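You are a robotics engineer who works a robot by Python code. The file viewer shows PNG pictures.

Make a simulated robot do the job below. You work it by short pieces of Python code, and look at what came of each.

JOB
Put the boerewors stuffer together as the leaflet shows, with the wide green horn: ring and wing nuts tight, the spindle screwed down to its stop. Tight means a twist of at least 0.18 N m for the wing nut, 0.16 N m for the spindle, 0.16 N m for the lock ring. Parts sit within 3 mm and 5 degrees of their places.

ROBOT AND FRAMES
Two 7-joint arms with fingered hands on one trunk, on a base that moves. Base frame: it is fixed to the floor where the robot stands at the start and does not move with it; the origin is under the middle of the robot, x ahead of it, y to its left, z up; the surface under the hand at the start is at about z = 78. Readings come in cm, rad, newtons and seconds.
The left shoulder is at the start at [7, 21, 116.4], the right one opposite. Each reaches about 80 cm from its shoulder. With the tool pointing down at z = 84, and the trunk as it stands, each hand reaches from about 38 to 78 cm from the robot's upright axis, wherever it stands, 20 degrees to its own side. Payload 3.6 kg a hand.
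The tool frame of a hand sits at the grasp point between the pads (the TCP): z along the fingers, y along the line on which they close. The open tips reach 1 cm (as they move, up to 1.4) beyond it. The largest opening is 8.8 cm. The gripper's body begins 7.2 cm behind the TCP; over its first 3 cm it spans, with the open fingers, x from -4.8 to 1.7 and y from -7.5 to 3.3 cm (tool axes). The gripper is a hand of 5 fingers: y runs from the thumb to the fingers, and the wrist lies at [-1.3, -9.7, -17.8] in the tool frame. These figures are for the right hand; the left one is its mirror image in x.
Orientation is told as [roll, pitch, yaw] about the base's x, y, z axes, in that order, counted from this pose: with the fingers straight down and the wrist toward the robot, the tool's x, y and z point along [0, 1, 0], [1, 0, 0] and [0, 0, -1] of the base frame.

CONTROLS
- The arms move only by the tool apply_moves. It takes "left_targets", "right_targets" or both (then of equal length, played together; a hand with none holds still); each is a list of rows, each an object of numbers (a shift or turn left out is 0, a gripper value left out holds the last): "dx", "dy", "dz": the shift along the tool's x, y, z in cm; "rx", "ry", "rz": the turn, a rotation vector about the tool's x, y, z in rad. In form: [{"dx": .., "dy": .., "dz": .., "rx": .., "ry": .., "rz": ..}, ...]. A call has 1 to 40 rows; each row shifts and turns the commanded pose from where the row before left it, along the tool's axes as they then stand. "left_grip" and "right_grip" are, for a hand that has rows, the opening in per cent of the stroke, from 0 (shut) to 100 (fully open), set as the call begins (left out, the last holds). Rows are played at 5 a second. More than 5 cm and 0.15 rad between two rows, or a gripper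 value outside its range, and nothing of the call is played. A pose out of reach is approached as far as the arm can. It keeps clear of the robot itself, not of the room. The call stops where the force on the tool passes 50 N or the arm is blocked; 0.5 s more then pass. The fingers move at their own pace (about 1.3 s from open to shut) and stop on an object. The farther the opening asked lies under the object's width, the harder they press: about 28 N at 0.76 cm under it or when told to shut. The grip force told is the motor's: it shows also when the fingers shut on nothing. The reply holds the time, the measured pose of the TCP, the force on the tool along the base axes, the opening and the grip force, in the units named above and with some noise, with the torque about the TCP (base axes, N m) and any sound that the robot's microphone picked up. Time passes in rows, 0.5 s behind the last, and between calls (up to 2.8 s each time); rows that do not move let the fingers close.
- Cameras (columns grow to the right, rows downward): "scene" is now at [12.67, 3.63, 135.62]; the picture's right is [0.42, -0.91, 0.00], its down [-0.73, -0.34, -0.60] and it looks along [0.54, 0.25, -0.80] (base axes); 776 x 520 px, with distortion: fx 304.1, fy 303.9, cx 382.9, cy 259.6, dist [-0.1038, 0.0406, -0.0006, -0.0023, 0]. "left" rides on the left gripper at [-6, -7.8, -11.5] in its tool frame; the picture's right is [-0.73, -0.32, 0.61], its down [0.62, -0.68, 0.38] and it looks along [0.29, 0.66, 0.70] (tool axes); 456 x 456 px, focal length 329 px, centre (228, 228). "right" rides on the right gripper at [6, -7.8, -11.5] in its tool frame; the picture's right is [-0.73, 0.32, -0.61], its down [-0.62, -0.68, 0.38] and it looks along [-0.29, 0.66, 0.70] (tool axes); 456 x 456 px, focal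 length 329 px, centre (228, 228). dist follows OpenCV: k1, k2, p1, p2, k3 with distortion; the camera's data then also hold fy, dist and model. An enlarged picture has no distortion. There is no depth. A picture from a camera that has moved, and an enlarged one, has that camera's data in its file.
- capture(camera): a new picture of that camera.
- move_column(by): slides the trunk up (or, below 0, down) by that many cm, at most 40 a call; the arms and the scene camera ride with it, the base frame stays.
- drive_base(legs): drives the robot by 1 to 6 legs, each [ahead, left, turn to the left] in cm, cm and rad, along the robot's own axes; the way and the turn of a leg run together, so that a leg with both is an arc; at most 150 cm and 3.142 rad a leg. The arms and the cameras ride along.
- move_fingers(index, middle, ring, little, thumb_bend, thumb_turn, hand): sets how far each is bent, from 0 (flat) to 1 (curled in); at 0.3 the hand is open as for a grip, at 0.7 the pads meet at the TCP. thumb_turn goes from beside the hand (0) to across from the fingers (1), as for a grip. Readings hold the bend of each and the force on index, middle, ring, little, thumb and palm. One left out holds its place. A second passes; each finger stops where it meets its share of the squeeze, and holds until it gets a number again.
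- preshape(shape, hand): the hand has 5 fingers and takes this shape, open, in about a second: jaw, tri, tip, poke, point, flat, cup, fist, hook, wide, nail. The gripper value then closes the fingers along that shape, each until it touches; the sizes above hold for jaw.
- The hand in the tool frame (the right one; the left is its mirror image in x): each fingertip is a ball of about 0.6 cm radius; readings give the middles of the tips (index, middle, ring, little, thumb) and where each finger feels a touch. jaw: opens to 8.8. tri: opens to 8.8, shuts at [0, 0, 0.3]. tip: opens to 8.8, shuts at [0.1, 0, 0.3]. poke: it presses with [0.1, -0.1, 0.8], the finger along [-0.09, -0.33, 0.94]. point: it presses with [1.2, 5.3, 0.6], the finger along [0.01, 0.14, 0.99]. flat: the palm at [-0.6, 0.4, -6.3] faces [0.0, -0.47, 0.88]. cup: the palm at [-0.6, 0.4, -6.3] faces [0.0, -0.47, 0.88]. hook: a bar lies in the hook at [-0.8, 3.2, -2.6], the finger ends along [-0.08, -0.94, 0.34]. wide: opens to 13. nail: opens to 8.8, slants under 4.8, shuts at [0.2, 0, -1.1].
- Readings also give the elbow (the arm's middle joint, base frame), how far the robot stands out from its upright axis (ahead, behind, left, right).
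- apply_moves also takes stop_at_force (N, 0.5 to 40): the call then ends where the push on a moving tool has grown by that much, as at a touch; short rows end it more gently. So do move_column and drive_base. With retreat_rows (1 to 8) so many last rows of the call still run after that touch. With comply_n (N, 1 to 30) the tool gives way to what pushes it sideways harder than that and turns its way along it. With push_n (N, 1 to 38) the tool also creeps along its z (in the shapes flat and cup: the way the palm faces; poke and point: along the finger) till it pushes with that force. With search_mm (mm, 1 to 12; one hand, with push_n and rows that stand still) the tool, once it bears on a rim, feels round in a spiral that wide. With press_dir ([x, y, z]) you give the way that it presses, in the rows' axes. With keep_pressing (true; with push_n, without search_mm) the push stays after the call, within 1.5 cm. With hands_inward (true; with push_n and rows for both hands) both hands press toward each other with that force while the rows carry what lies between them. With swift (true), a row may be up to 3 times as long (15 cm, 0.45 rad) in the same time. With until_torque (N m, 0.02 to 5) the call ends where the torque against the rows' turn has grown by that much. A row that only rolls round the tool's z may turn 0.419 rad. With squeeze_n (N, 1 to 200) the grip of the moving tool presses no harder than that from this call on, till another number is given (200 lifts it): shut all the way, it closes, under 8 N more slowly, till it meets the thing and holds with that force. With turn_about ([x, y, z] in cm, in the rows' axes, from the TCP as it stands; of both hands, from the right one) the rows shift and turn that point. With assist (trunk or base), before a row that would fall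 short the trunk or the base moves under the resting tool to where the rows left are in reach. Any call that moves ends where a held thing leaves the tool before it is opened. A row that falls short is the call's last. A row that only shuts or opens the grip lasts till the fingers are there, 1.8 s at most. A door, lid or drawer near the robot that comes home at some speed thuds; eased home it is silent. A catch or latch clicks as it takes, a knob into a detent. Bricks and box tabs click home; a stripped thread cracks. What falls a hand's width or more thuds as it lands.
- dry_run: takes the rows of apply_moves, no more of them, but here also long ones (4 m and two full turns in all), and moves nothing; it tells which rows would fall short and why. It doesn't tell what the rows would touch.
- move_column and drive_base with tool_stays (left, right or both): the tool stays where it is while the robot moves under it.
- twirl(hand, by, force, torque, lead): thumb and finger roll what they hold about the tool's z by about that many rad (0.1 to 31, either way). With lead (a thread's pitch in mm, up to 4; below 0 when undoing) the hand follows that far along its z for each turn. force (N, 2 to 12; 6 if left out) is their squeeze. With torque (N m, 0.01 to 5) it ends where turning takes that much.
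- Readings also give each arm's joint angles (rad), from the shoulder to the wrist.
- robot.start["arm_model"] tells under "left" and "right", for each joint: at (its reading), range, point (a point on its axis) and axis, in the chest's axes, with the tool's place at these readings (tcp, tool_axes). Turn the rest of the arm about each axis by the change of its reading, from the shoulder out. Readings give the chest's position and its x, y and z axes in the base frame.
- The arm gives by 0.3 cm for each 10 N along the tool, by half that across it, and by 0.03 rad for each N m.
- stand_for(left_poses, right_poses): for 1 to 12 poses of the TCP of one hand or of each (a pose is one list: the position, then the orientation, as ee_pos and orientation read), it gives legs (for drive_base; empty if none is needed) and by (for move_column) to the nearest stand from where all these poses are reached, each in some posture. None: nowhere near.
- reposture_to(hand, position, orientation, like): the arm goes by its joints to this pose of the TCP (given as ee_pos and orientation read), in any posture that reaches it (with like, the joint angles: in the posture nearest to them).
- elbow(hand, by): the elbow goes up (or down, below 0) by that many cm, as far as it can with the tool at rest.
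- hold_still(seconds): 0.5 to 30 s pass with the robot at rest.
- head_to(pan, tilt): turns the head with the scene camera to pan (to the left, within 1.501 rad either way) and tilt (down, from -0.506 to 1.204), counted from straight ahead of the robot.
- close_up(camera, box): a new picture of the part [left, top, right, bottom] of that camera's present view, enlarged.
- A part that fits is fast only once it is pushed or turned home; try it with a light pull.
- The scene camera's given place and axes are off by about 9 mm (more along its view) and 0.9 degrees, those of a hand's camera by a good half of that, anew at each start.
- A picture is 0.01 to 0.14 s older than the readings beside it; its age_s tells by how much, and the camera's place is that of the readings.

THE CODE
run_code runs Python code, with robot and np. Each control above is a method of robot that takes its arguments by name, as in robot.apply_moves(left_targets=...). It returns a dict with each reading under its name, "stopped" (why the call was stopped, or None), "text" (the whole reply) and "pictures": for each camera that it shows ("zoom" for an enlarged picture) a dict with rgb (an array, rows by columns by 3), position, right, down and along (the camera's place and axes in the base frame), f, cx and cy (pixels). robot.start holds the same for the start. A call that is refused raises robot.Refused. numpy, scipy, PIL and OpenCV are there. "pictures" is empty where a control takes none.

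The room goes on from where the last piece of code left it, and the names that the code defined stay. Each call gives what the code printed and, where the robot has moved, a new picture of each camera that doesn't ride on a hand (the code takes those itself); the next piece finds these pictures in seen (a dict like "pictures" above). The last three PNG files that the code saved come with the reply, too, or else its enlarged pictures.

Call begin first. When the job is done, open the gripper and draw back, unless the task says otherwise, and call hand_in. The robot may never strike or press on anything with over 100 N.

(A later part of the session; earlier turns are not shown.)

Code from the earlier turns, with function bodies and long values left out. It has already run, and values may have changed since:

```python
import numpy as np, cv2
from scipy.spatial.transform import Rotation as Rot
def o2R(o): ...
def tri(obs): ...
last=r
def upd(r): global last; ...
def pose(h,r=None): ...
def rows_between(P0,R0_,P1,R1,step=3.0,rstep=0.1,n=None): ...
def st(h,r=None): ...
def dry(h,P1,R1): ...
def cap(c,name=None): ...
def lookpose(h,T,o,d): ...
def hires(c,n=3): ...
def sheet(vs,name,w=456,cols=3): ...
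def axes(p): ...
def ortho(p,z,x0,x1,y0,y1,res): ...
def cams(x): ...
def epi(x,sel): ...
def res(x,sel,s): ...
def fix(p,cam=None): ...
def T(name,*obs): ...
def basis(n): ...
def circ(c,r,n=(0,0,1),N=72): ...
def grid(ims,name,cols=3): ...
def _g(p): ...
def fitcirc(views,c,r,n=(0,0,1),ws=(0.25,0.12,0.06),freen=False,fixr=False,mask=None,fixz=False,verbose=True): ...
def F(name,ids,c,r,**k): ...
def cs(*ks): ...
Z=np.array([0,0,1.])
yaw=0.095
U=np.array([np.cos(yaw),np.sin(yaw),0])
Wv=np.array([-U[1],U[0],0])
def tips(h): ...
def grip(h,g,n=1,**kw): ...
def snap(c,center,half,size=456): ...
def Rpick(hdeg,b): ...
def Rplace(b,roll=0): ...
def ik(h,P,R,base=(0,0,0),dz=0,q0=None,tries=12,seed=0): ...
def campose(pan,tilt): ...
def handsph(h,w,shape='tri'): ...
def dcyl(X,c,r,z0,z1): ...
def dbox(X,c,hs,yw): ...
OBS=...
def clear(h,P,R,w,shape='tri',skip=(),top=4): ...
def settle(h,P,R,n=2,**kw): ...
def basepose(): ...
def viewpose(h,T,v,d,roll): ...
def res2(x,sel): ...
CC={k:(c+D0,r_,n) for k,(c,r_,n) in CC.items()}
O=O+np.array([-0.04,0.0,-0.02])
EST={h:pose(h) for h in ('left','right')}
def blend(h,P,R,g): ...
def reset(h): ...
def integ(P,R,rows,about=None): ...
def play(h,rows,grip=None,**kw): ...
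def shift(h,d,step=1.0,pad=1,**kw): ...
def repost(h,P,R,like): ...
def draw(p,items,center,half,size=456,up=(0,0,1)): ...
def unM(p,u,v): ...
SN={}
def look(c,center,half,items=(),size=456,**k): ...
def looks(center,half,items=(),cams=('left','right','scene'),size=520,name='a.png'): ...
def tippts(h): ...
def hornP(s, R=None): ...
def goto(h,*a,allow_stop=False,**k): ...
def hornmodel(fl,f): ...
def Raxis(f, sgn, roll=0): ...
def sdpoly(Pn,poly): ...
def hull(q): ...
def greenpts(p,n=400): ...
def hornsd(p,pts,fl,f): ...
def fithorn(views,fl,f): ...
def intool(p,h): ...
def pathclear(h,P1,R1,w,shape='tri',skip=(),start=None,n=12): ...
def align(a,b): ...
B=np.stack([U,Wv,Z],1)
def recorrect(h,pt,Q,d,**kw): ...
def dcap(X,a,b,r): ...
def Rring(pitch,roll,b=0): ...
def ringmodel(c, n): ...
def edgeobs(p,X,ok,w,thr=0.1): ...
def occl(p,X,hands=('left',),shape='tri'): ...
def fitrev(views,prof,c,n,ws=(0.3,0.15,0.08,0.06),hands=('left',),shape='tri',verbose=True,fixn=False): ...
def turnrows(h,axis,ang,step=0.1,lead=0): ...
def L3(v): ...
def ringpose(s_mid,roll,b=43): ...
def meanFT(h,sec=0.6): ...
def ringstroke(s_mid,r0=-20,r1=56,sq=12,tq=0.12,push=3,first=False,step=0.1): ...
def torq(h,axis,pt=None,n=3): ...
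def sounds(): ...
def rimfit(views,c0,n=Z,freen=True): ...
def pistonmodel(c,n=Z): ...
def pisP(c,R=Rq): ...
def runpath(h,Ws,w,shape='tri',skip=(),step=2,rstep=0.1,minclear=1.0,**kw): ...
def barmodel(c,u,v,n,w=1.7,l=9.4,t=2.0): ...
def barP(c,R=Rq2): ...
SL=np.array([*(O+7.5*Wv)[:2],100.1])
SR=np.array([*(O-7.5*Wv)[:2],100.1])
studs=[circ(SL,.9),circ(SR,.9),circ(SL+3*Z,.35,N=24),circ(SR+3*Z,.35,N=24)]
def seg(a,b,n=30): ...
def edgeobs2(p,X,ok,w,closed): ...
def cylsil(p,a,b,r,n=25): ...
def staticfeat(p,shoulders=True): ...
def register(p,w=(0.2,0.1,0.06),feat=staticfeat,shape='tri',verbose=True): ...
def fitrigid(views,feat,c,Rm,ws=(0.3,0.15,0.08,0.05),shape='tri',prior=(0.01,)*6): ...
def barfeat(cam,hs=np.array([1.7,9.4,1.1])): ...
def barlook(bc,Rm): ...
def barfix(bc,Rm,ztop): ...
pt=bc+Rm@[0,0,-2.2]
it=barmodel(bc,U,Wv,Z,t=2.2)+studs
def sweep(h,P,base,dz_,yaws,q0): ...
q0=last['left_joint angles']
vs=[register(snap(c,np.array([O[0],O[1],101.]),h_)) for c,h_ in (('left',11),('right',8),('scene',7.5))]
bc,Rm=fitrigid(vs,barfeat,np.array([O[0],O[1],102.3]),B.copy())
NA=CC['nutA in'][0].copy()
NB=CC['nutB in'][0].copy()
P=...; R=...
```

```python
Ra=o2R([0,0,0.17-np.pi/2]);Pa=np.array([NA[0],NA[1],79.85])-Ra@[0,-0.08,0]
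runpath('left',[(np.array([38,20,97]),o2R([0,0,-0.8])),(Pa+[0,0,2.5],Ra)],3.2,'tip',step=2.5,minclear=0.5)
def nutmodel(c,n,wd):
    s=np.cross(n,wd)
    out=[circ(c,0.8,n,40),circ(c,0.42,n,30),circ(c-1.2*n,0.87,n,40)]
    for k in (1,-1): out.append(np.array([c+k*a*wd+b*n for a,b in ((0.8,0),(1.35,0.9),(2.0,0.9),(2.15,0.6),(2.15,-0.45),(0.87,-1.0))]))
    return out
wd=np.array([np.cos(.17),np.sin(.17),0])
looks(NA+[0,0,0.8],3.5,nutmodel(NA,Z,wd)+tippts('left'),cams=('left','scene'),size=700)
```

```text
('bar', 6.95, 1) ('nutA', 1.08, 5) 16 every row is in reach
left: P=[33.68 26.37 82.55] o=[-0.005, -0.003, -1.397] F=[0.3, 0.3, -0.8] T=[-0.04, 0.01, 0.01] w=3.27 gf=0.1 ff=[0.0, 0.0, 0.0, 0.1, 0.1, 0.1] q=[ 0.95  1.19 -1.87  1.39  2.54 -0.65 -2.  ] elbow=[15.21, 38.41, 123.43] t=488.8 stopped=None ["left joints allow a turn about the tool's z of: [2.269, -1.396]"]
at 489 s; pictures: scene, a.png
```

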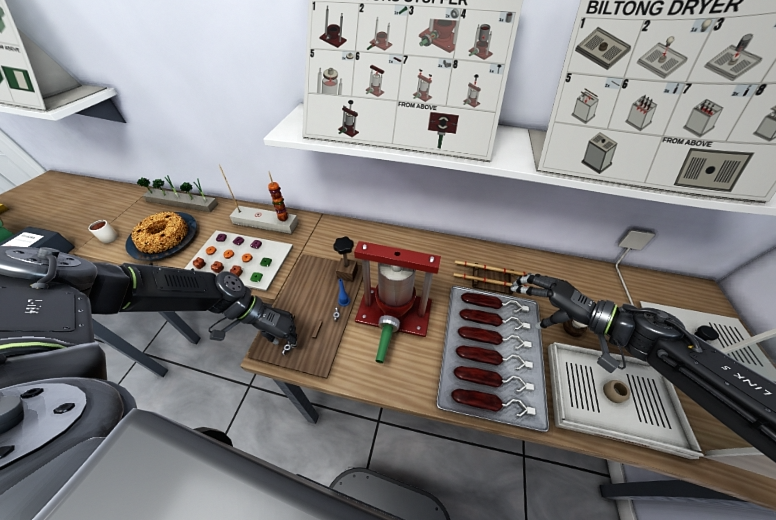

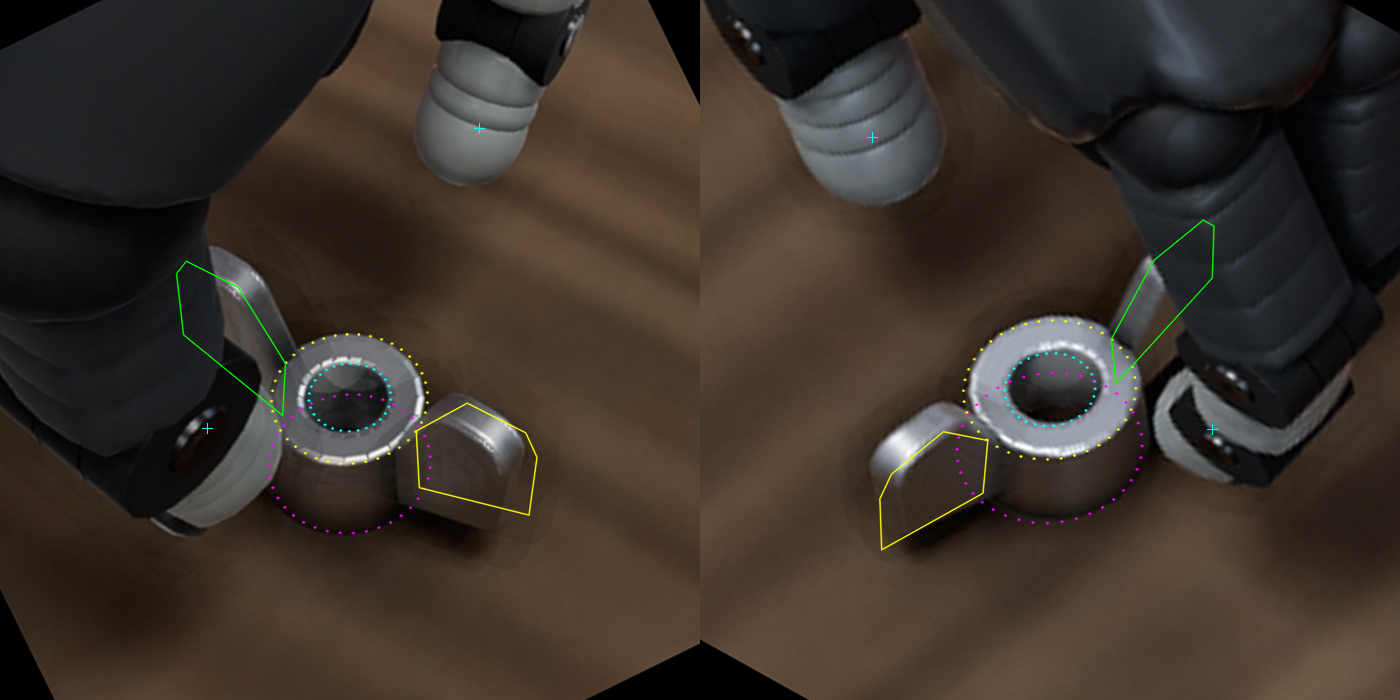

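```python
Ra=o2R([0,0,0.08-np.pi/2]);wd=np.array([np.cos(.08),np.sin(.08),0]);Pa=np.array([NA[0],NA[1],79.82])-Ra@[0,-0.08,0]
goto('left',Pa+[0,0,0.8],Ra,step=0.7,pad=0,quiet=True)
goto('left',Pa,Ra,step=0.15,stop_at_force=2,allow_stop=True,pad=2)
if last['stopped']: shift('left',0.08*Z)
play('left',[{}]*4,grip=0,squeeze_n=6);st('left');tips('left')
shift('left',0.6*Z,step=0.3,pad=2);st('left')
ims=[look(c,NA+[0,0,0.6],3,nutmodel(NA+0.6*Z,Z,wd),500) for c in ('left','scene')]
upd(robot.hold_still(seconds=8));st('left')
ims+=[look(c,NA+[0,0,0.6],3,nutmodel(NA+0.6*Z,Z,wd),500) for c in ('left','scene')]
grid(ims,'a.png',2)
```

```text
left: P=[33.67 26.17 79.79] o=[0.002, 0.0, -1.493] F=[0.6, 0.0, 0.2] T=[0.0, 0.01, 0.01] w=3.26 gf=0.1 ff=[0.1, 0.0, 0.1, 0.0, 0.1, 0.0] q=[ 0.79  1.09 -1.72  1.23  2.48 -0.74 -2.09] elbow=[16.13, 37.01, 120.96] t=491.9 stopped=stopped in row 7 (left hand): the force on the tool changed by as much as was asked; the commanded pose now lies on the row's line, as far along as the tool got ["left joints allow a turn about the tool's z of: [2.094, -1.571]", "stopped in row 7 (left hand): the force on the tool changed by as much as was asked; the commanded pose now lies on the row's line, as far along as the tool got"] 
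   est err [ 0.03 -0.15 -0.03]
left: P=[33.61 26.24 79.84] o=[0.002, 0.0, -1.493] F=[-0.7, 0.0, -0.7] T=[0.01, -0.04, -0.02] w=1.06 gf=4.8 ff=[3.9, 0.0, 0.0, 0.0, 3.7, 0.0] q=[ 0.79  1.09 -1.72  1.24  2.48 -0.74 -2.08] elbow=[16.03, 37.18, 120.85] t=494.8 stopped=None ["left joints allow a turn about the tool's z of: [2.094, -1.571]"] {'left_mean force': [0.0, 0.1, 0.24], 'left_touch': [[0.03, 0.49, 0.42], None, None, None, [0.09, -1.07, 0.32]]}
tip 1.06 [0.67, 0.98, 1.0, 1.0, 0.62, 1.0] [[-0.13, 0.75, 0.43], [0.71, -0.32, -4.73], [2.19, -0.5, -5.35], [3.12, -0.64, -5.76], [0.02, -1.51, 0.16]]
left: P=[33.53 26.25 80.57] o=[0.002, 0.0, -1.493] F=[0.1, 0.2, 0.0] T=[0.02, 0.02, -0.04] w=1.04 gf=5.8 ff=[5.0, 0.0, 0.0, 0.1, 4.8, 0.1] q=[ 0.81  1.11 -1.72  1.26  2.47 -0.73 -2.06] elbow=[15.78, 37.29, 121.22] t=495.9 stopped=None ["left joints allow a turn about the tool's z of: [2.094, -1.571]"] {'left_mean force': [0.08, -0.45, -0.05], 'left_touch': [[0.0, 0.45, 0.42], None, None, None, [0.15, -1.02, 0.26]]}
left: P=[33.51 26.25 80.59] o=[0.002, 0.0, -1.493] F=[-1.0, -1.0, -0.3] T=[0.02, -0.02, 0.0] w=1.13 gf=5.9 ff=[4.8, 0.0, 0.0, 0.0, 4.7, 0.1] q=[ 0.81  1.11 -1.72  1.26  2.47 -0.73 -2.07] elbow=[15.78, 37.29, 121.22] t=503.9 stopped=None  {'left_mean force': [-0.09, -0.01, -0.25], 'left_touch': [[0.13, 0.45, 0.4], None, None, None, [0.08, -1.1, 0.18]]}
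at 504 s; pictures: scene, a.png
```

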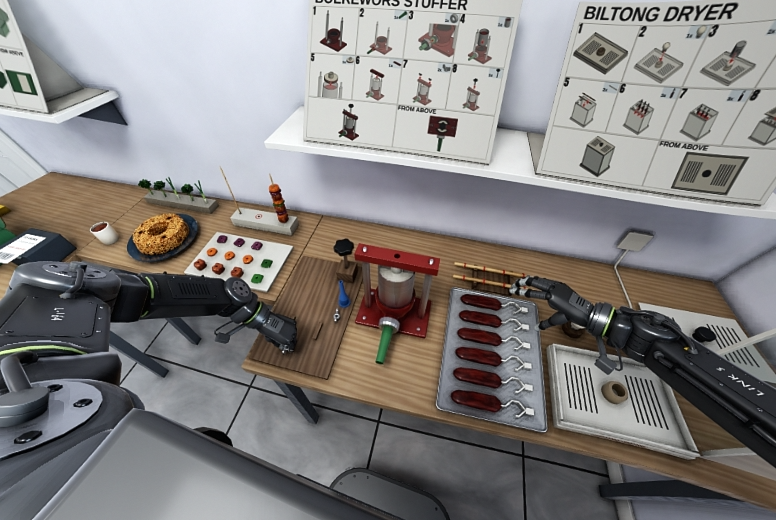

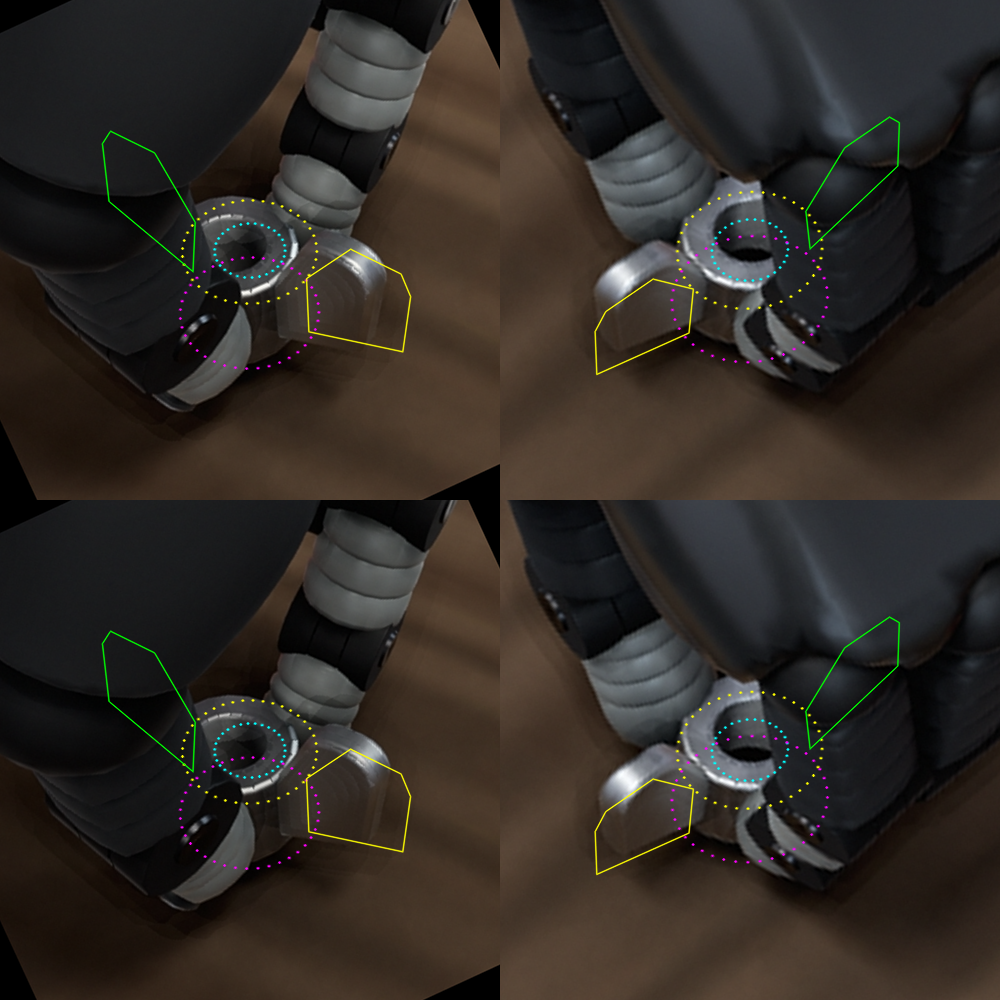

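```python
shift('left',-0.75*Z,step=0.15,stop_at_force=1.5,pad=2);st('left')
shift('left',0.04*Z)
play('left',[{}]*3,grip=36);tips('left')
NPROF=[(0,0.8,[(1,0)]),(0,0.42,[(1,0)])]
def nutfit(c0,cams=('left','scene'),n=Z,fixn=True,half=3,reg=False):
    vs=[snap(c,c0,half) for c in cams]
    c,n=fitrev(vs,NPROF,c0,n,ws=(0.2,0.1,0.06,0.04),hands=(),fixn=fixn)
    return c,n,vs
c0=NA+[0.15,0.1,0]
a=snap('left',c0,3)
c1,_,_=fitcirc([a],c0,0.8,ws=(0.25,0.12,0.06),fixr=True,fixz=True);c2,_,_=fitcirc([a],c1,0.42,ws=(0.1,0.05),fixr=True,fixz=True)
P,R=pose('left');print(R.T@(c1-P),R.T@(c2-P))
b=snap('scene',c0,3)
tp=[(P+R@np.array(t))[None] for t in last['left_fingertips']]
grid([draw(v,nutmodel(c1,Z,wd)+tp,c0,3,600) for v in (a,b)],'a.png',2)
```

```text
left: P=[33.59 26.2  79.93] o=[0.002, 0.0, -1.493] F=[-0.5, -0.2, 0.6] T=[0.0, 0.02, 0.0] w=1.12 gf=6.1 ff=[5.2, 0.0, 0.1, 0.1, 4.9, 0.0] q=[ 0.79  1.09 -1.71  1.23  2.48 -0.74 -2.08] elbow=[15.97, 37.15, 120.91] t=505.7 stopped=stopped in row 6 (left hand): the force on the tool changed by as much as was asked; the commanded pose now lies on the row's line, as far along as the tool got ["left joints allow a turn about the tool's z of: [2.094, -1.571]", "stopped in row 6 (left hand): the force on the tool changed by as much as was asked; the commanded pose now lies on the row's line, as far along as the tool got"] {'left_touch': [[0.15, 0.53, 0.35], None, None, None, [0.14, -1.07, 0.27]]}
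tip 3.1 [0.55, 0.93, 0.95, 0.96, 0.55, 1.0] [[-0.02, 2.2, 0.44], [0.71, -0.37, -4.03], [2.04, -0.62, -4.73], [2.94, -0.7, -5.25], [0.08, -2.39, 0.29]]
c [33.84 26.64 79.93] dia 1.60 n [0. 0. 1.] res 0.006 91
c [33.84 26.65 79.93] dia 0.84 n [-0.  0.  1.] res 0.007 90
[ 0.29 -0.42  0.04] [ 0.29 -0.42  0.04]
at 508 s; pictures: scene, a.png
```

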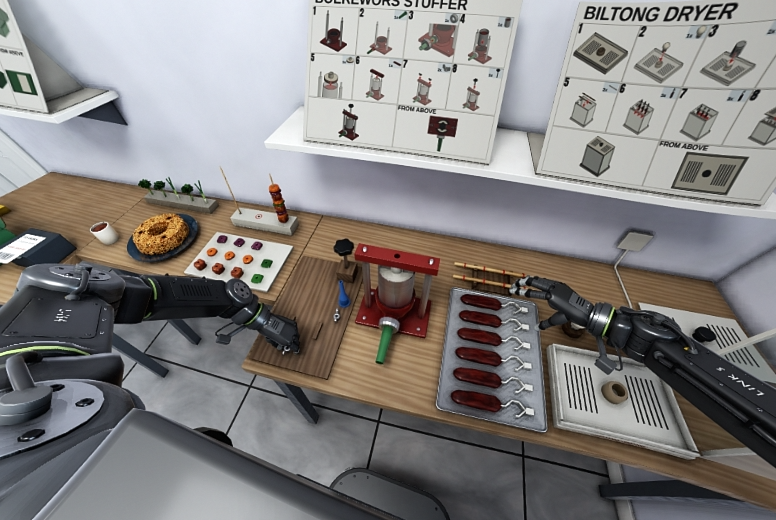

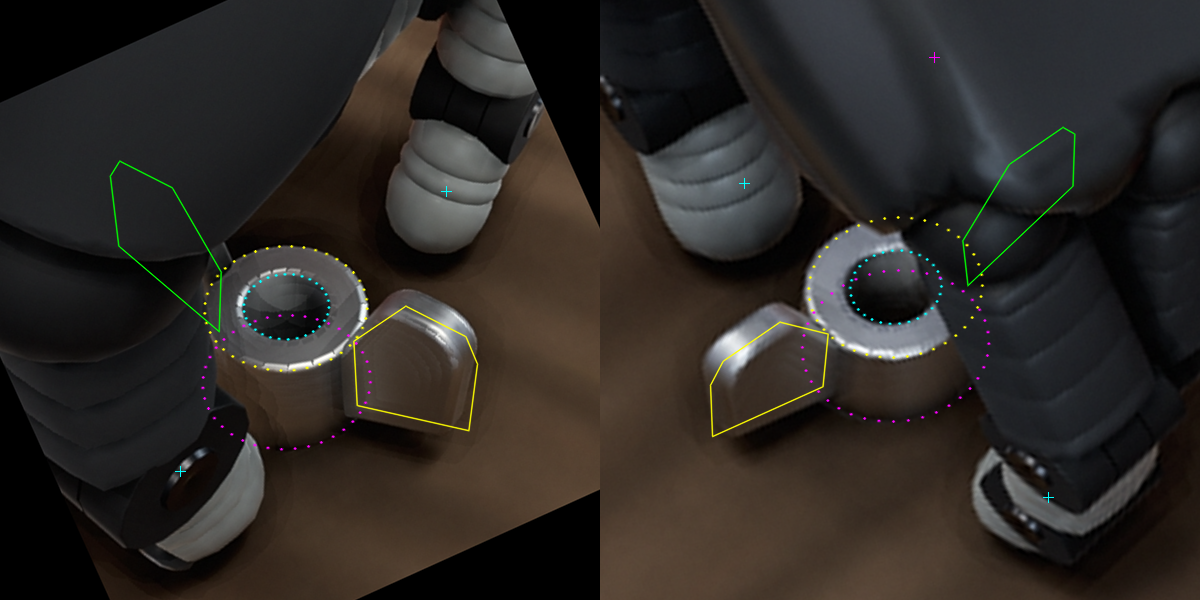

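```python
def nut_intool(c0,R=None):
    a=snap('left',c0,3)
    c1,_,_=fitcirc([a],c0,0.8,ws=(0.25,0.12,0.06),fixr=True,fixz=True,verbose=False)
    P,R=pose('left');return R.T@(c1-P),c1
R=EST['left'][1]
shift('left',R@[0.28,-0.17,0],pad=2)
t,c1=nut_intool(c1);print(t)
if abs(t[0])>0.06:
    shift('left',R@[t[0],0,0],pad=2);t,c1=nut_intool(c1);print(t)
play('left',[{}]*4,grip=0,squeeze_n=6);st('left');tips('left')
shift('left',0.6*Z,step=0.3,pad=2);st('left')
ims=[look(c,c1+[0,0,0.6],3,nutmodel(c1+0.6*Z,Z,wd),500) for c in ('left','scene')]
upd(robot.hold_still(seconds=6));st('left')
ims+=[look(c,c1+[0,0,0.6],3,nutmodel(c1+0.6*Z,Z,wd),500) for c in ('left','scene')]
grid(ims,'a.png',2)
```

```text
[ 0.08 -0.15 -0.01]
[-0.14 -0.34 -0.08]
left: P=[33.91 26.51 79.85] o=[0.002, 0.0, -1.493] F=[-0.3, 0.1, 0.2] T=[-0.04, -0.01, 0.02] w=1.19 gf=2.9 ff=[3.0, 0.0, 0.0, 0.0, 2.9, 0.0] q=[ 0.79  1.09 -1.71  1.22  2.48 -0.75 -2.08] elbow=[16.13, 36.89, 120.93] t=511.0 stopped=None ["left joints allow a turn about the tool's z of: [2.094, -1.571]"] {'left_mean force': [0.21, 0.03, -0.03], 'left_touch': [[-0.17, 0.58, 0.34], None, None, None, [-0.14, -1.1, 0.3]]}
tip 1.19 [0.65, 0.97, 0.99, 1.0, 0.62, 1.0] [[-0.15, 1.0, 0.39], [0.7, -0.29, -4.46], [2.2, -0.6, -5.1], [3.13, -0.61, -5.63], [-0.08, -1.5, 0.23]]
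left: P=[33.81 26.44 80.47] o=[0.002, 0.0, -1.493] F=[-0.6, 1.1, -0.4] T=[0.01, 0.01, 0.04] w=1.19 gf=3.1 ff=[3.0, 0.0, 0.0, 0.0, 2.9, 0.0] q=[ 0.8   1.1  -1.71  1.24  2.47 -0.75 -2.07] elbow=[16.16, 37.07, 121.08] t=511.9 stopped=None ["left joints allow a turn about the tool's z of: [2.094, -1.571]"] {'left_mean force': [-0.2, 0.32, 0.08], 'left_touch': [[-0.03, 0.62, 0.42], None, None, None, [-0.24, -0.96, 0.27]]}
left: P=[33.82 26.43 80.47] o=[0.002, 0.0, -1.493] F=[0.1, -0.1, 0.1] T=[0.01, -0.03, -0.02] w=1.18 gf=3.8 ff=[2.9, 0.0, 0.0, 0.0, 2.8, 0.0] q=[ 0.8   1.1  -1.71  1.24  2.47 -0.75 -2.07] elbow=[16.16, 37.07, 121.08] t=517.9 stopped=None  {'left_mean force': [-0.04, 0.01, -0.36], 'left_touch': [[-0.11, 0.61, 0.39], None, None, None, [-0.14, -1.06, 0.27]]}
at 518 s; pictures: scene, a.png
```

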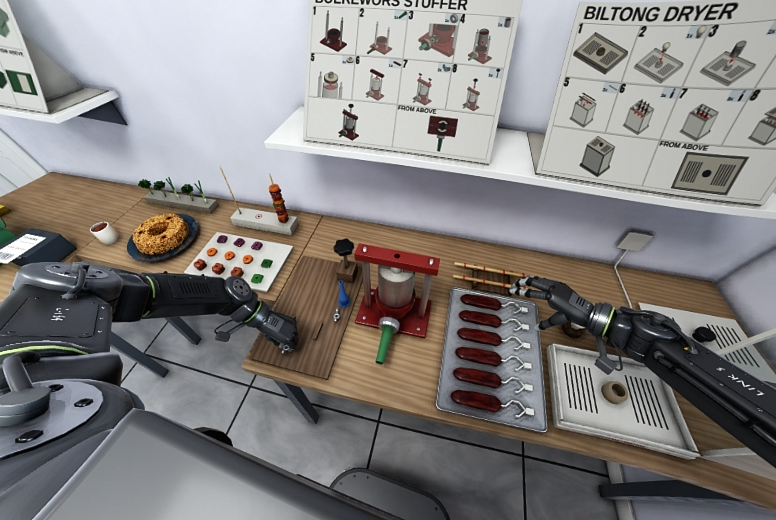

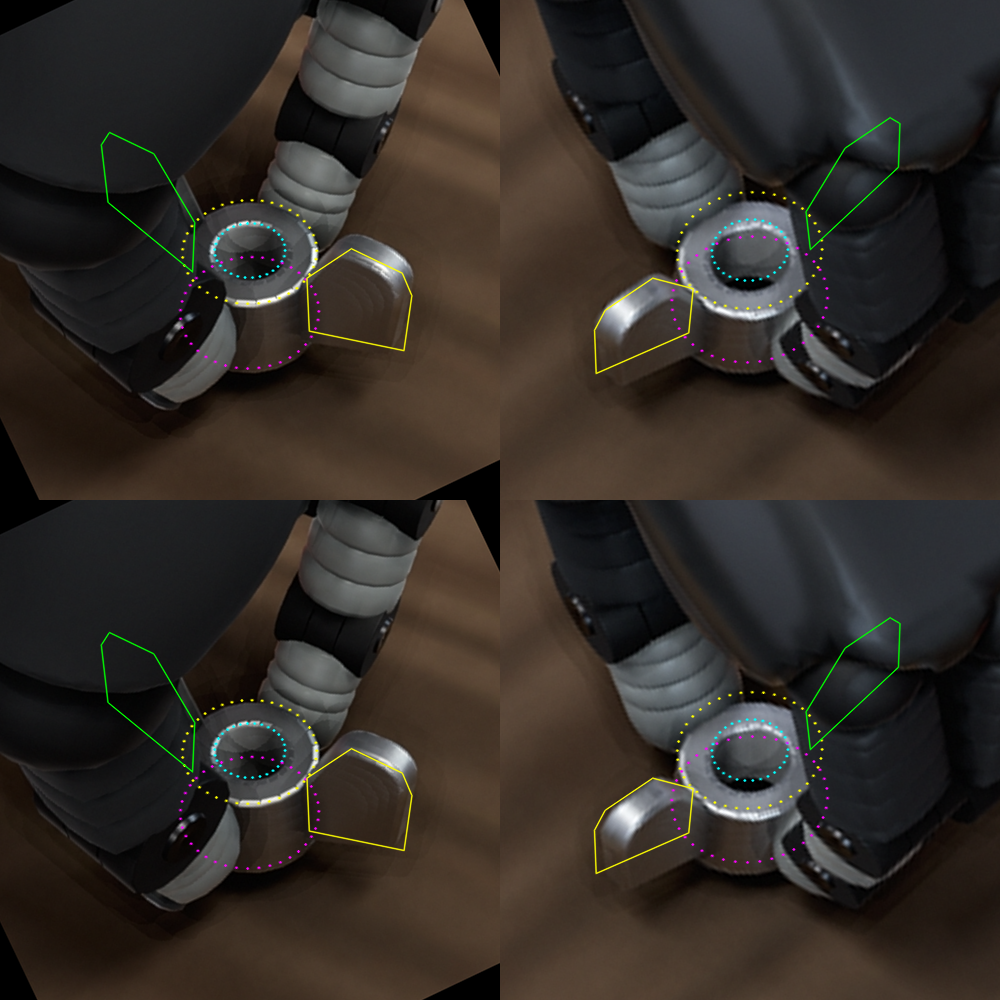

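```python
shift('left',-0.7*Z,step=0.15,stop_at_force=1.2,pad=2)
shift('left',0.04*Z)
play('left',[{}]*3,grip=32)
R=EST['left'][1]
shift('left',R@[-0.14,0,0],pad=2)
play('left',[{}]*5,grip=0,squeeze_n=6);st('left');tips('left')
shift('left',0.6*Z,step=0.3,pad=2);st('left')
ims=[look(c,c1+[0,0,0.6],3,nutmodel(c1+0.6*Z,Z,wd),500) for c in ('left','scene')]
tt=[]
for i in range(4):
    upd(robot.hold_still(seconds=1.2));tt.append([last['left_touch'][0],last['left_touch'][4]])
print(np.mean(tt,0),last['left_finger forces'])
ims+=[look(c,c1+[0,0,0.6],3,nutmodel(c1+0.6*Z,Z,wd),500) for c in ('left','scene')]
grid(ims,'a.png',2)
```

```text
left: P=[33.64 26.4  79.91] o=[0.002, 0.0, -1.493] F=[-1.4, -0.4, -0.5] T=[0.02, 0.02, 0.02] w=1.37 gf=6.0 ff=[4.9, 0.0, 0.1, 0.0, 5.0, 0.0] q=[ 0.78  1.09 -1.7   1.23  2.47 -0.74 -2.08] elbow=[16.06, 37.03, 120.71] t=524.5 stopped=None ["left joints allow a turn about the tool's z of: [2.094, -1.571]"] {'left_mean force': [-0.02, -0.11, 0.05], 'left_touch': [[0.04, 0.59, 0.3], None, None, None, [0.01, -0.93, 0.25]]}
tip 1.37 [0.66, 0.99, 1.0, 1.0, 0.63, 1.0] [[-0.1, 1.02, 0.3], [0.65, -0.32, -4.72], [2.02, -0.49, -5.29], [3.05, -0.52, -5.88], [0.0, -1.45, 0.22]]
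left: P=[33.79 26.35 80.54] o=[0.002, 0.002, -1.493] F=[0.4, -0.7, -0.5] T=[-0.05, -0.01, 0.0] w=1.38 gf=5.8 ff=[4.8, 0.0, 0.0, 0.0, 5.0, 0.1] q=[ 0.8   1.11 -1.7   1.26  2.46 -0.74 -2.06] elbow=[15.78, 37.11, 121.1] t=525.5 stopped=None ["left joints allow a turn about the tool's z of: [2.094, -1.571]"] {'left_mean force': [-0.15, 0.11, -0.17], 'left_touch': [[0.0, 0.61, 0.21], None, None, None, [0.06, -1.02, 0.3]]}
[[-0.02  0.62  0.28]
 [ 0.03 -0.97  0.28]] [4.9, 0.0, 0.0, 0.0, 5.1, 0.1]
at 530 s; pictures: scene, a.png
```

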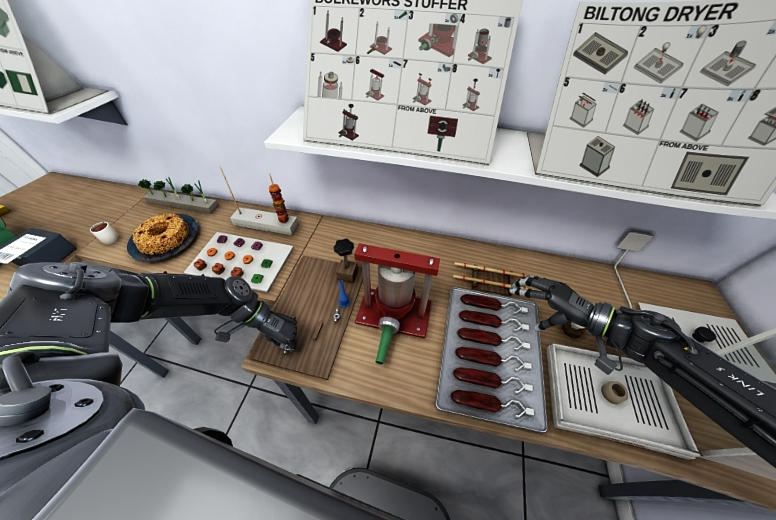

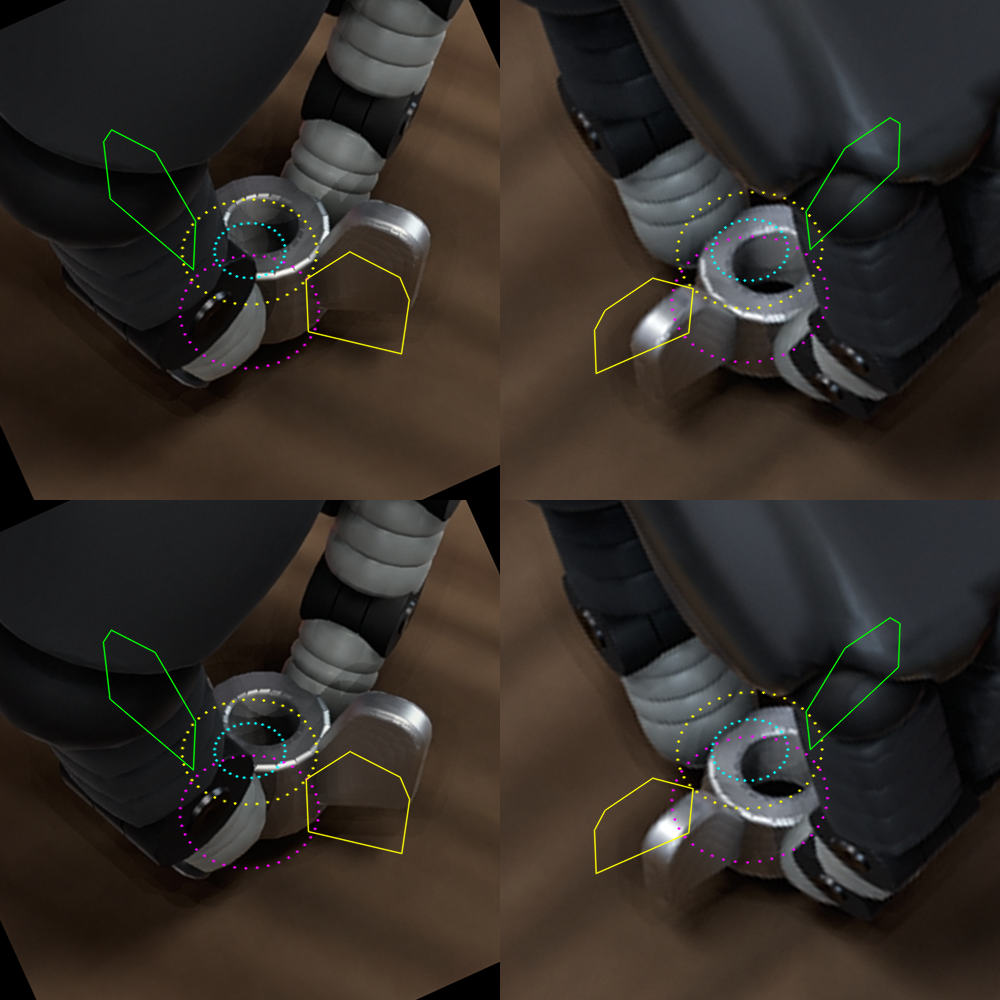

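```python
vs=[SN['left'],SN['scene']]
c0,e=tri([(vs[0],*unM(vs[0],260,221)),(vs[1],*unM(vs[1],774-500,764-500))]);print(c0,e)
wp,e=tri([(vs[0],*unM(vs[0],405,208)),(vs[1],*unM(vs[1],668-500,830-500))]);print(wp,e)
P,R=pose('left');print('wing top rel',R.T@(wp-c0))
for v in vs:
    c,n=fitrev([v],NPROF,c0,Z,ws=(0.12,0.08,0.05,0.04),hands=());print(R.T@(c-P),R.T@n)
c,n=fitrev(vs,NPROF,c0,Z,ws=(0.12,0.08,0.05,0.04),hands=());print(R.T@(c-P),R.T@n)
w_=wp-c;w_-=n*(w_@n);w_/=np.linalg.norm(w_)
grid([draw(v,nutmodel(c,n,w_),c,2.5,700) for v in vs],'a.png',2)
```

```text
[33.84 26.48 80.63] [np.float64(0.03064864934984738), np.float64(0.030648649349846104)]
[32.13 25.97 81.63] [np.float64(0.05136364602577073), np.float64(0.0513636460257664)]
wing top rel [-1.74  0.37 -1.  ]
c [33.77 26.54 80.8 ] rel [-17.89  24.06  -2.75] n [0.014, -0.032, 0.999] res 0.006 159
[-0.01 -0.18 -0.26] [ 0.02  0.03 -1.  ]
c [35.26 28.52 76.12] rel [-16.22  25.9   -7.43] n [0.085, -0.232, 0.969] res 0.009 150
[ 1.61 -2.04  4.42] [ 0.09  0.23 -0.97]
c [33.86 26.41 80.62] rel [-17.81  23.93  -2.93] n [-0.01, -0.034, 0.999] res 0.009 301
[ 0.06 -0.05 -0.08] [-0.01  0.03 -1.  ]
at 530 s; pictures: a.png
```

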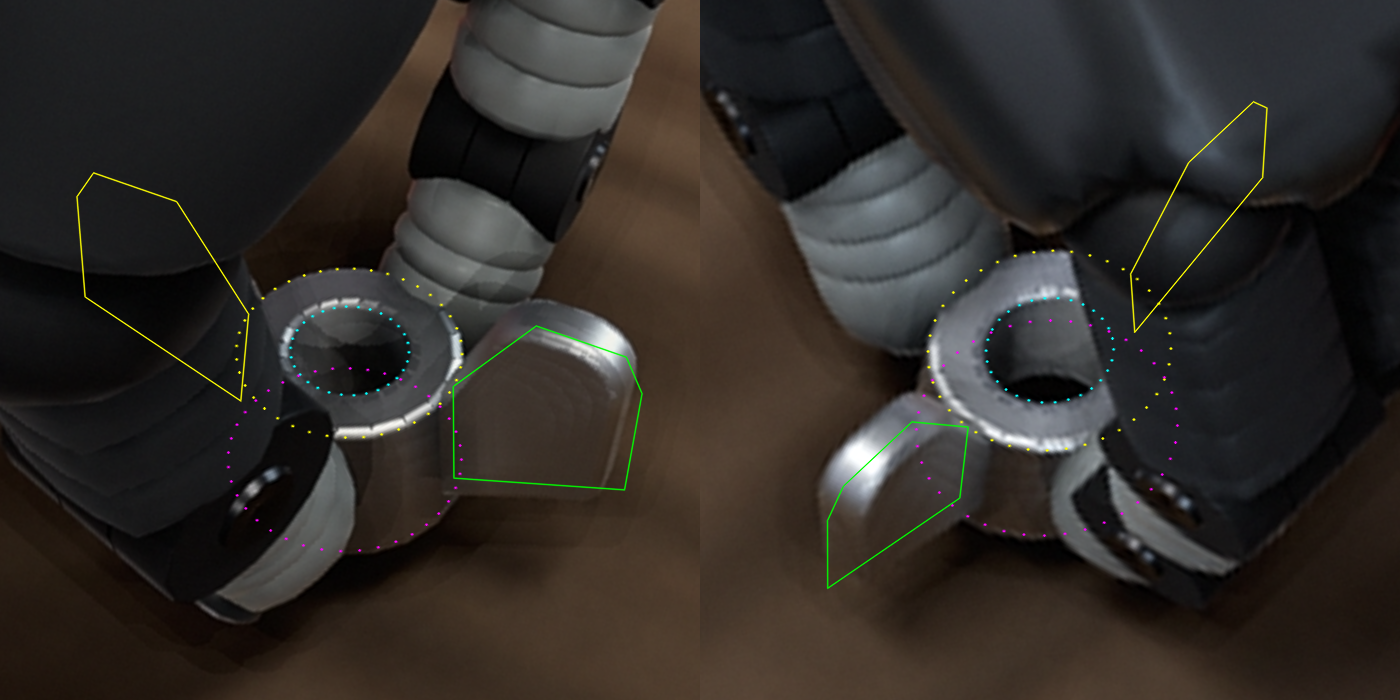

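```python
nt=np.array([0.03,-0.1,-0.15])
Rn=o2R([0,0,0.2])
def nutP(c,R): return np.array(c,float)-R@nt
del OBS['nutA']
runpath('left',[(np.array([38,20,90.]),o2R([0,0,-1.1])),(np.array([47,2,105.5]),o2R([0,0,-0.1])),(nutP(SR+5.3*Z,Rn),Rn),(nutP(SR+4.6*Z,Rn),Rn)],1.4,'tip',step=2.5,rstep=0.12,minclear=0.3)
def studmodel(S_): return [circ(S_+3*Z,.3,N=24),circ(S_+2.85*Z,.4,N=24)]
wn=Rn@np.array([1,-0.25,0])/1.03
looks(SR+3.8*Z,2.8,nutmodel(SR+4.6*Z,Z,wn)+studmodel(SR),size=600)
```

```text
('board', 0.77, 5) ('bar', 3.69, 11) ('postR', 1.27, 5) ('postR', 0.59, 5) 21 every row is in reach
left: P=[ 54.43  -3.19 104.49] o=[-0.002, 0.006, 0.197] F=[-0.5, 0.9, -0.5] T=[-0.01, 0.01, -0.02] w=1.18 gf=2.7 ff=[2.6, 0.0, 0.1, 0.0, 2.6, 0.0] q=[ 1.56  0.44 -1.89  1.7   0.84 -1.25  1.68] elbow=[33.22, 22.0, 132.23] t=536.0 stopped=None ["left joints allow a turn about the tool's z of: [1.047, -1.222]"] {'left_touch': [[-0.04, 0.54, 0.38], None, None, None, [-0.17, -0.91, 0.25]]}
at 536 s; pictures: scene, a.png
```

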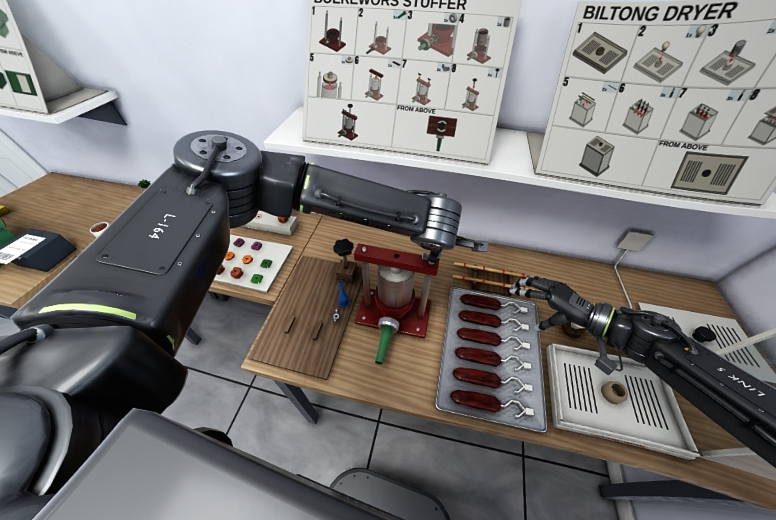

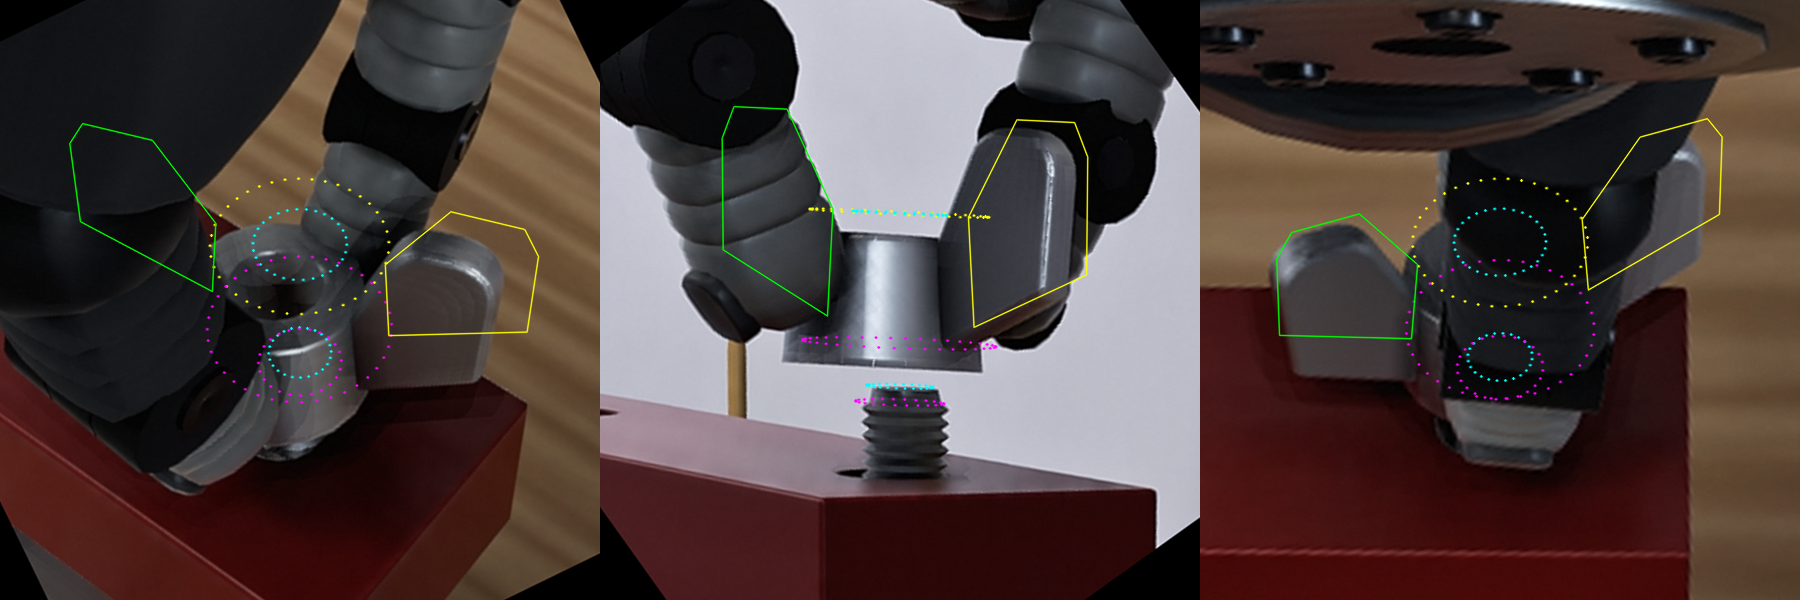

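```python
shift('left',[0.22,-0.03,0],pad=2)
ims=[look(c,SR+3.4*Z,2.4,nutmodel(SR+4.4*Z,Z,wn)+studmodel(SR),520) for c in ('left','right','scene')]
shift('left',-0.8*Z,step=0.08,stop_at_force=1.5,pad=2);st('left')
P,R=pose('left')
ims+=[look(c,SR+3.4*Z,2.4,nutmodel(np.array([SR[0],SR[1],P[2]]),Z,wn)+studmodel(SR),520) for c in ('left','right','scene')]
grid(ims,'a.png')
```

```text
left: P=[ 54.76  -3.18 104.04] o=[-0.002, 0.004, 0.197] F=[-0.4, 0.5, -1.2] T=[0.01, -0.03, 0.02] w=1.2 gf=3.3 ff=[2.3, 0.0, 0.0, 0.1, 2.5, 0.1] q=[ 1.55  0.43 -1.9   1.67  0.83 -1.23  1.68] elbow=[33.34, 21.77, 131.84] t=538.9 stopped=stopped in row 9 (left hand): the force on the tool changed by as much as was asked; the commanded pose now lies on the row's line, as far along as the tool got ["left joints allow a turn about the tool's z of: [0.873, -1.222]", "stopped in row 9 (left hand): the force on the tool changed by as much as was asked; the commanded pose now lies on the row's line, as far along as the tool got"] {'left_touch': [[-0.03, 0.53, 0.42], None, None, None, [-0.1, -0.95, 0.35]]}
at 539 s; pictures: scene, a.png
```

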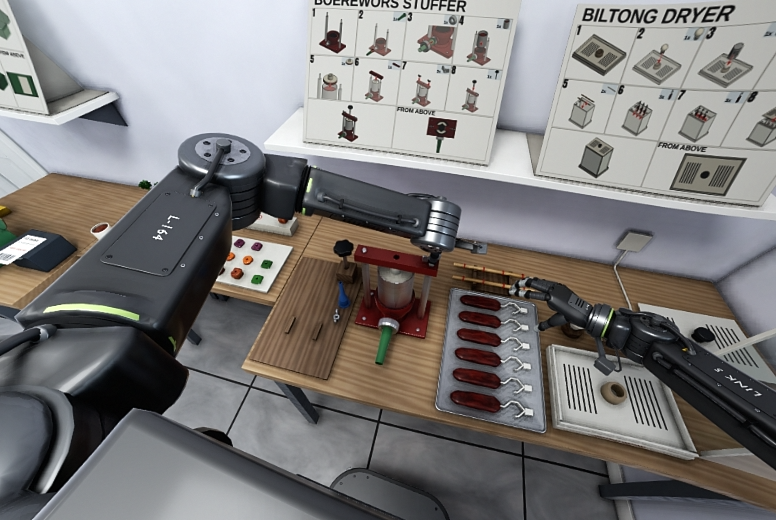

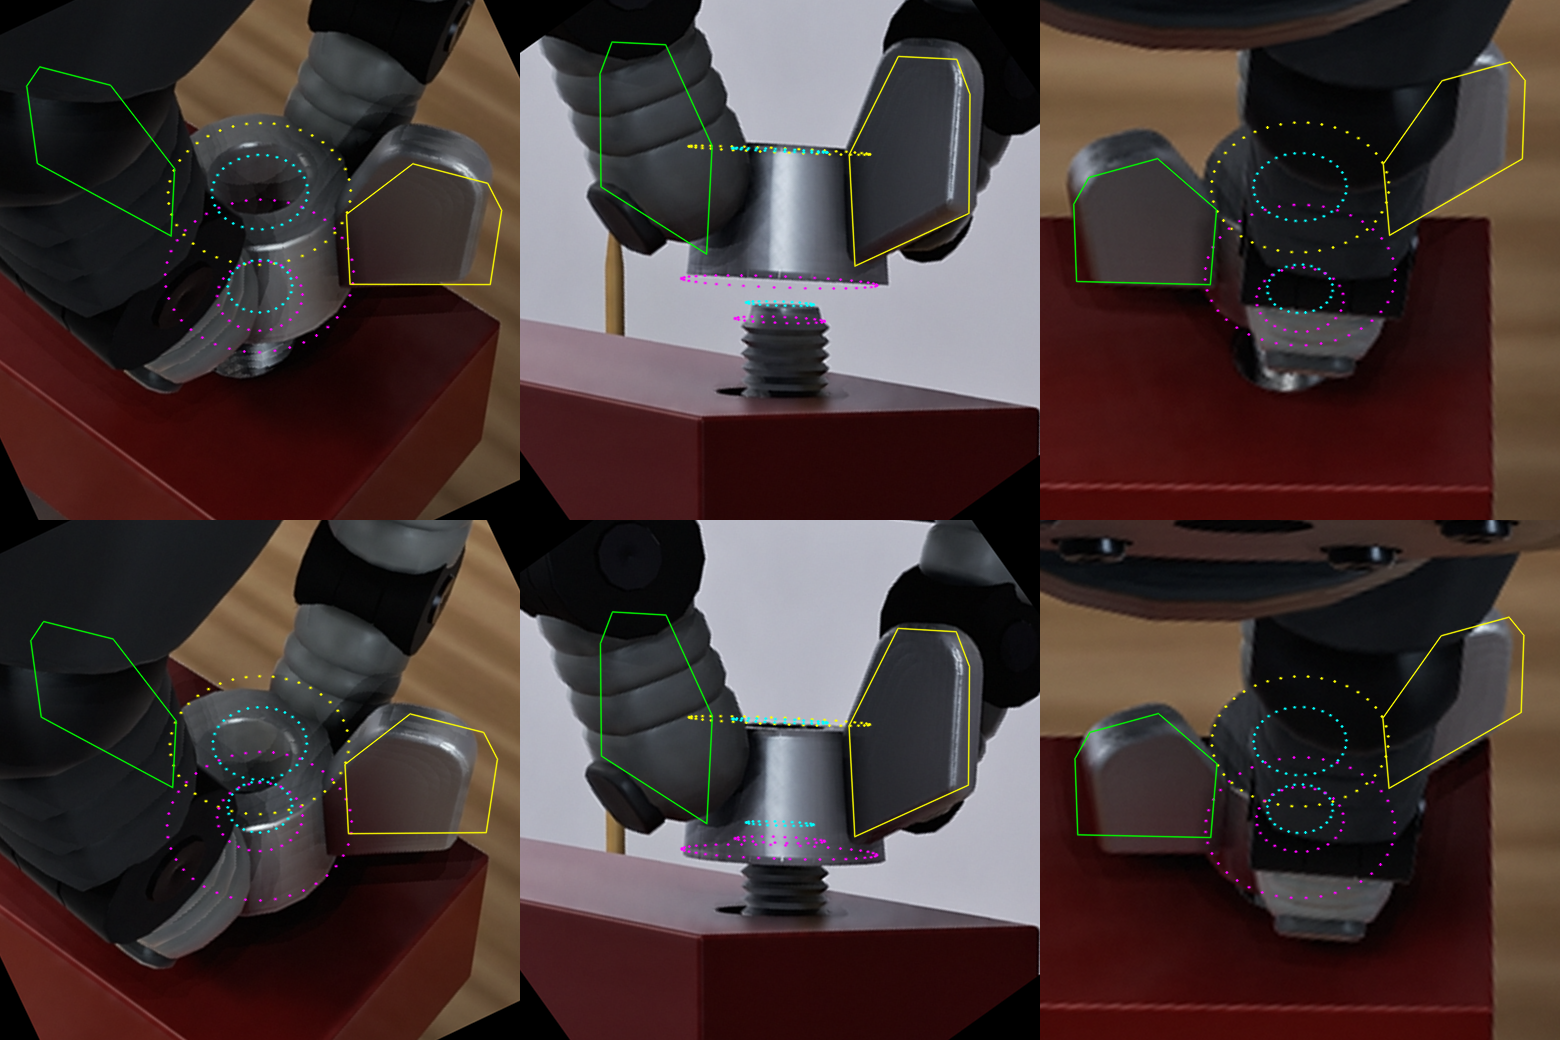

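```python
play('left',[{}]*2,grip=0,squeeze_n=8);print(last['left_finger forces'],last['left_touch'])
rows=turnrows('left',-Z,1.85,0.12)
t=robot.dry_run(left_targets=rows)['text'];print(t)
assert t.startswith('every')
play('left',rows+[{}],turn_about=[-0.05,-0.2,0],push_n=1.5,until_torque=0.1);st('left')
looks(SR+3.2*Z,2.6,studmodel(SR),size=520)
```

```text
[2.6, 0.1, 0.1, 0.0, 4.2, 0.0] [[-0.01, 0.47, 0.36], None, None, None, [-0.01, -0.98, 0.25]]
every row is in reach
left fingertips at the last pose, as now bent (base frame): [[54.7, -4.1, 103.7], [55.6, -3.0, 108.6], [57.0, -2.9, 109.2], [58.0, -2.9, 109.7], [54.9, -1.7, 103.8]]
left: P=[ 54.71  -3.41 103.98] o=[0.006, 0.004, -1.653] F=[-4.3, 0.7, 0.6] T=[0.01, 0.03, 0.03] w=1.14 gf=7.9 ff=[7.5, 0.0, 0.0, 0.0, 8.7, 0.1] q=[ 1.37  0.46 -1.61  1.15  2.05 -1.06 -1.17] elbow=[32.58, 22.41, 127.63] t=543.5 stopped=None ["left joints allow a turn about the tool's z of: [0.524, -0.698]"] {'left_touch': [[-0.06, 0.52, 0.37], None, None, None, [-0.11, -1.05, 0.39]]}
at 543 s; pictures: scene, a.png
```

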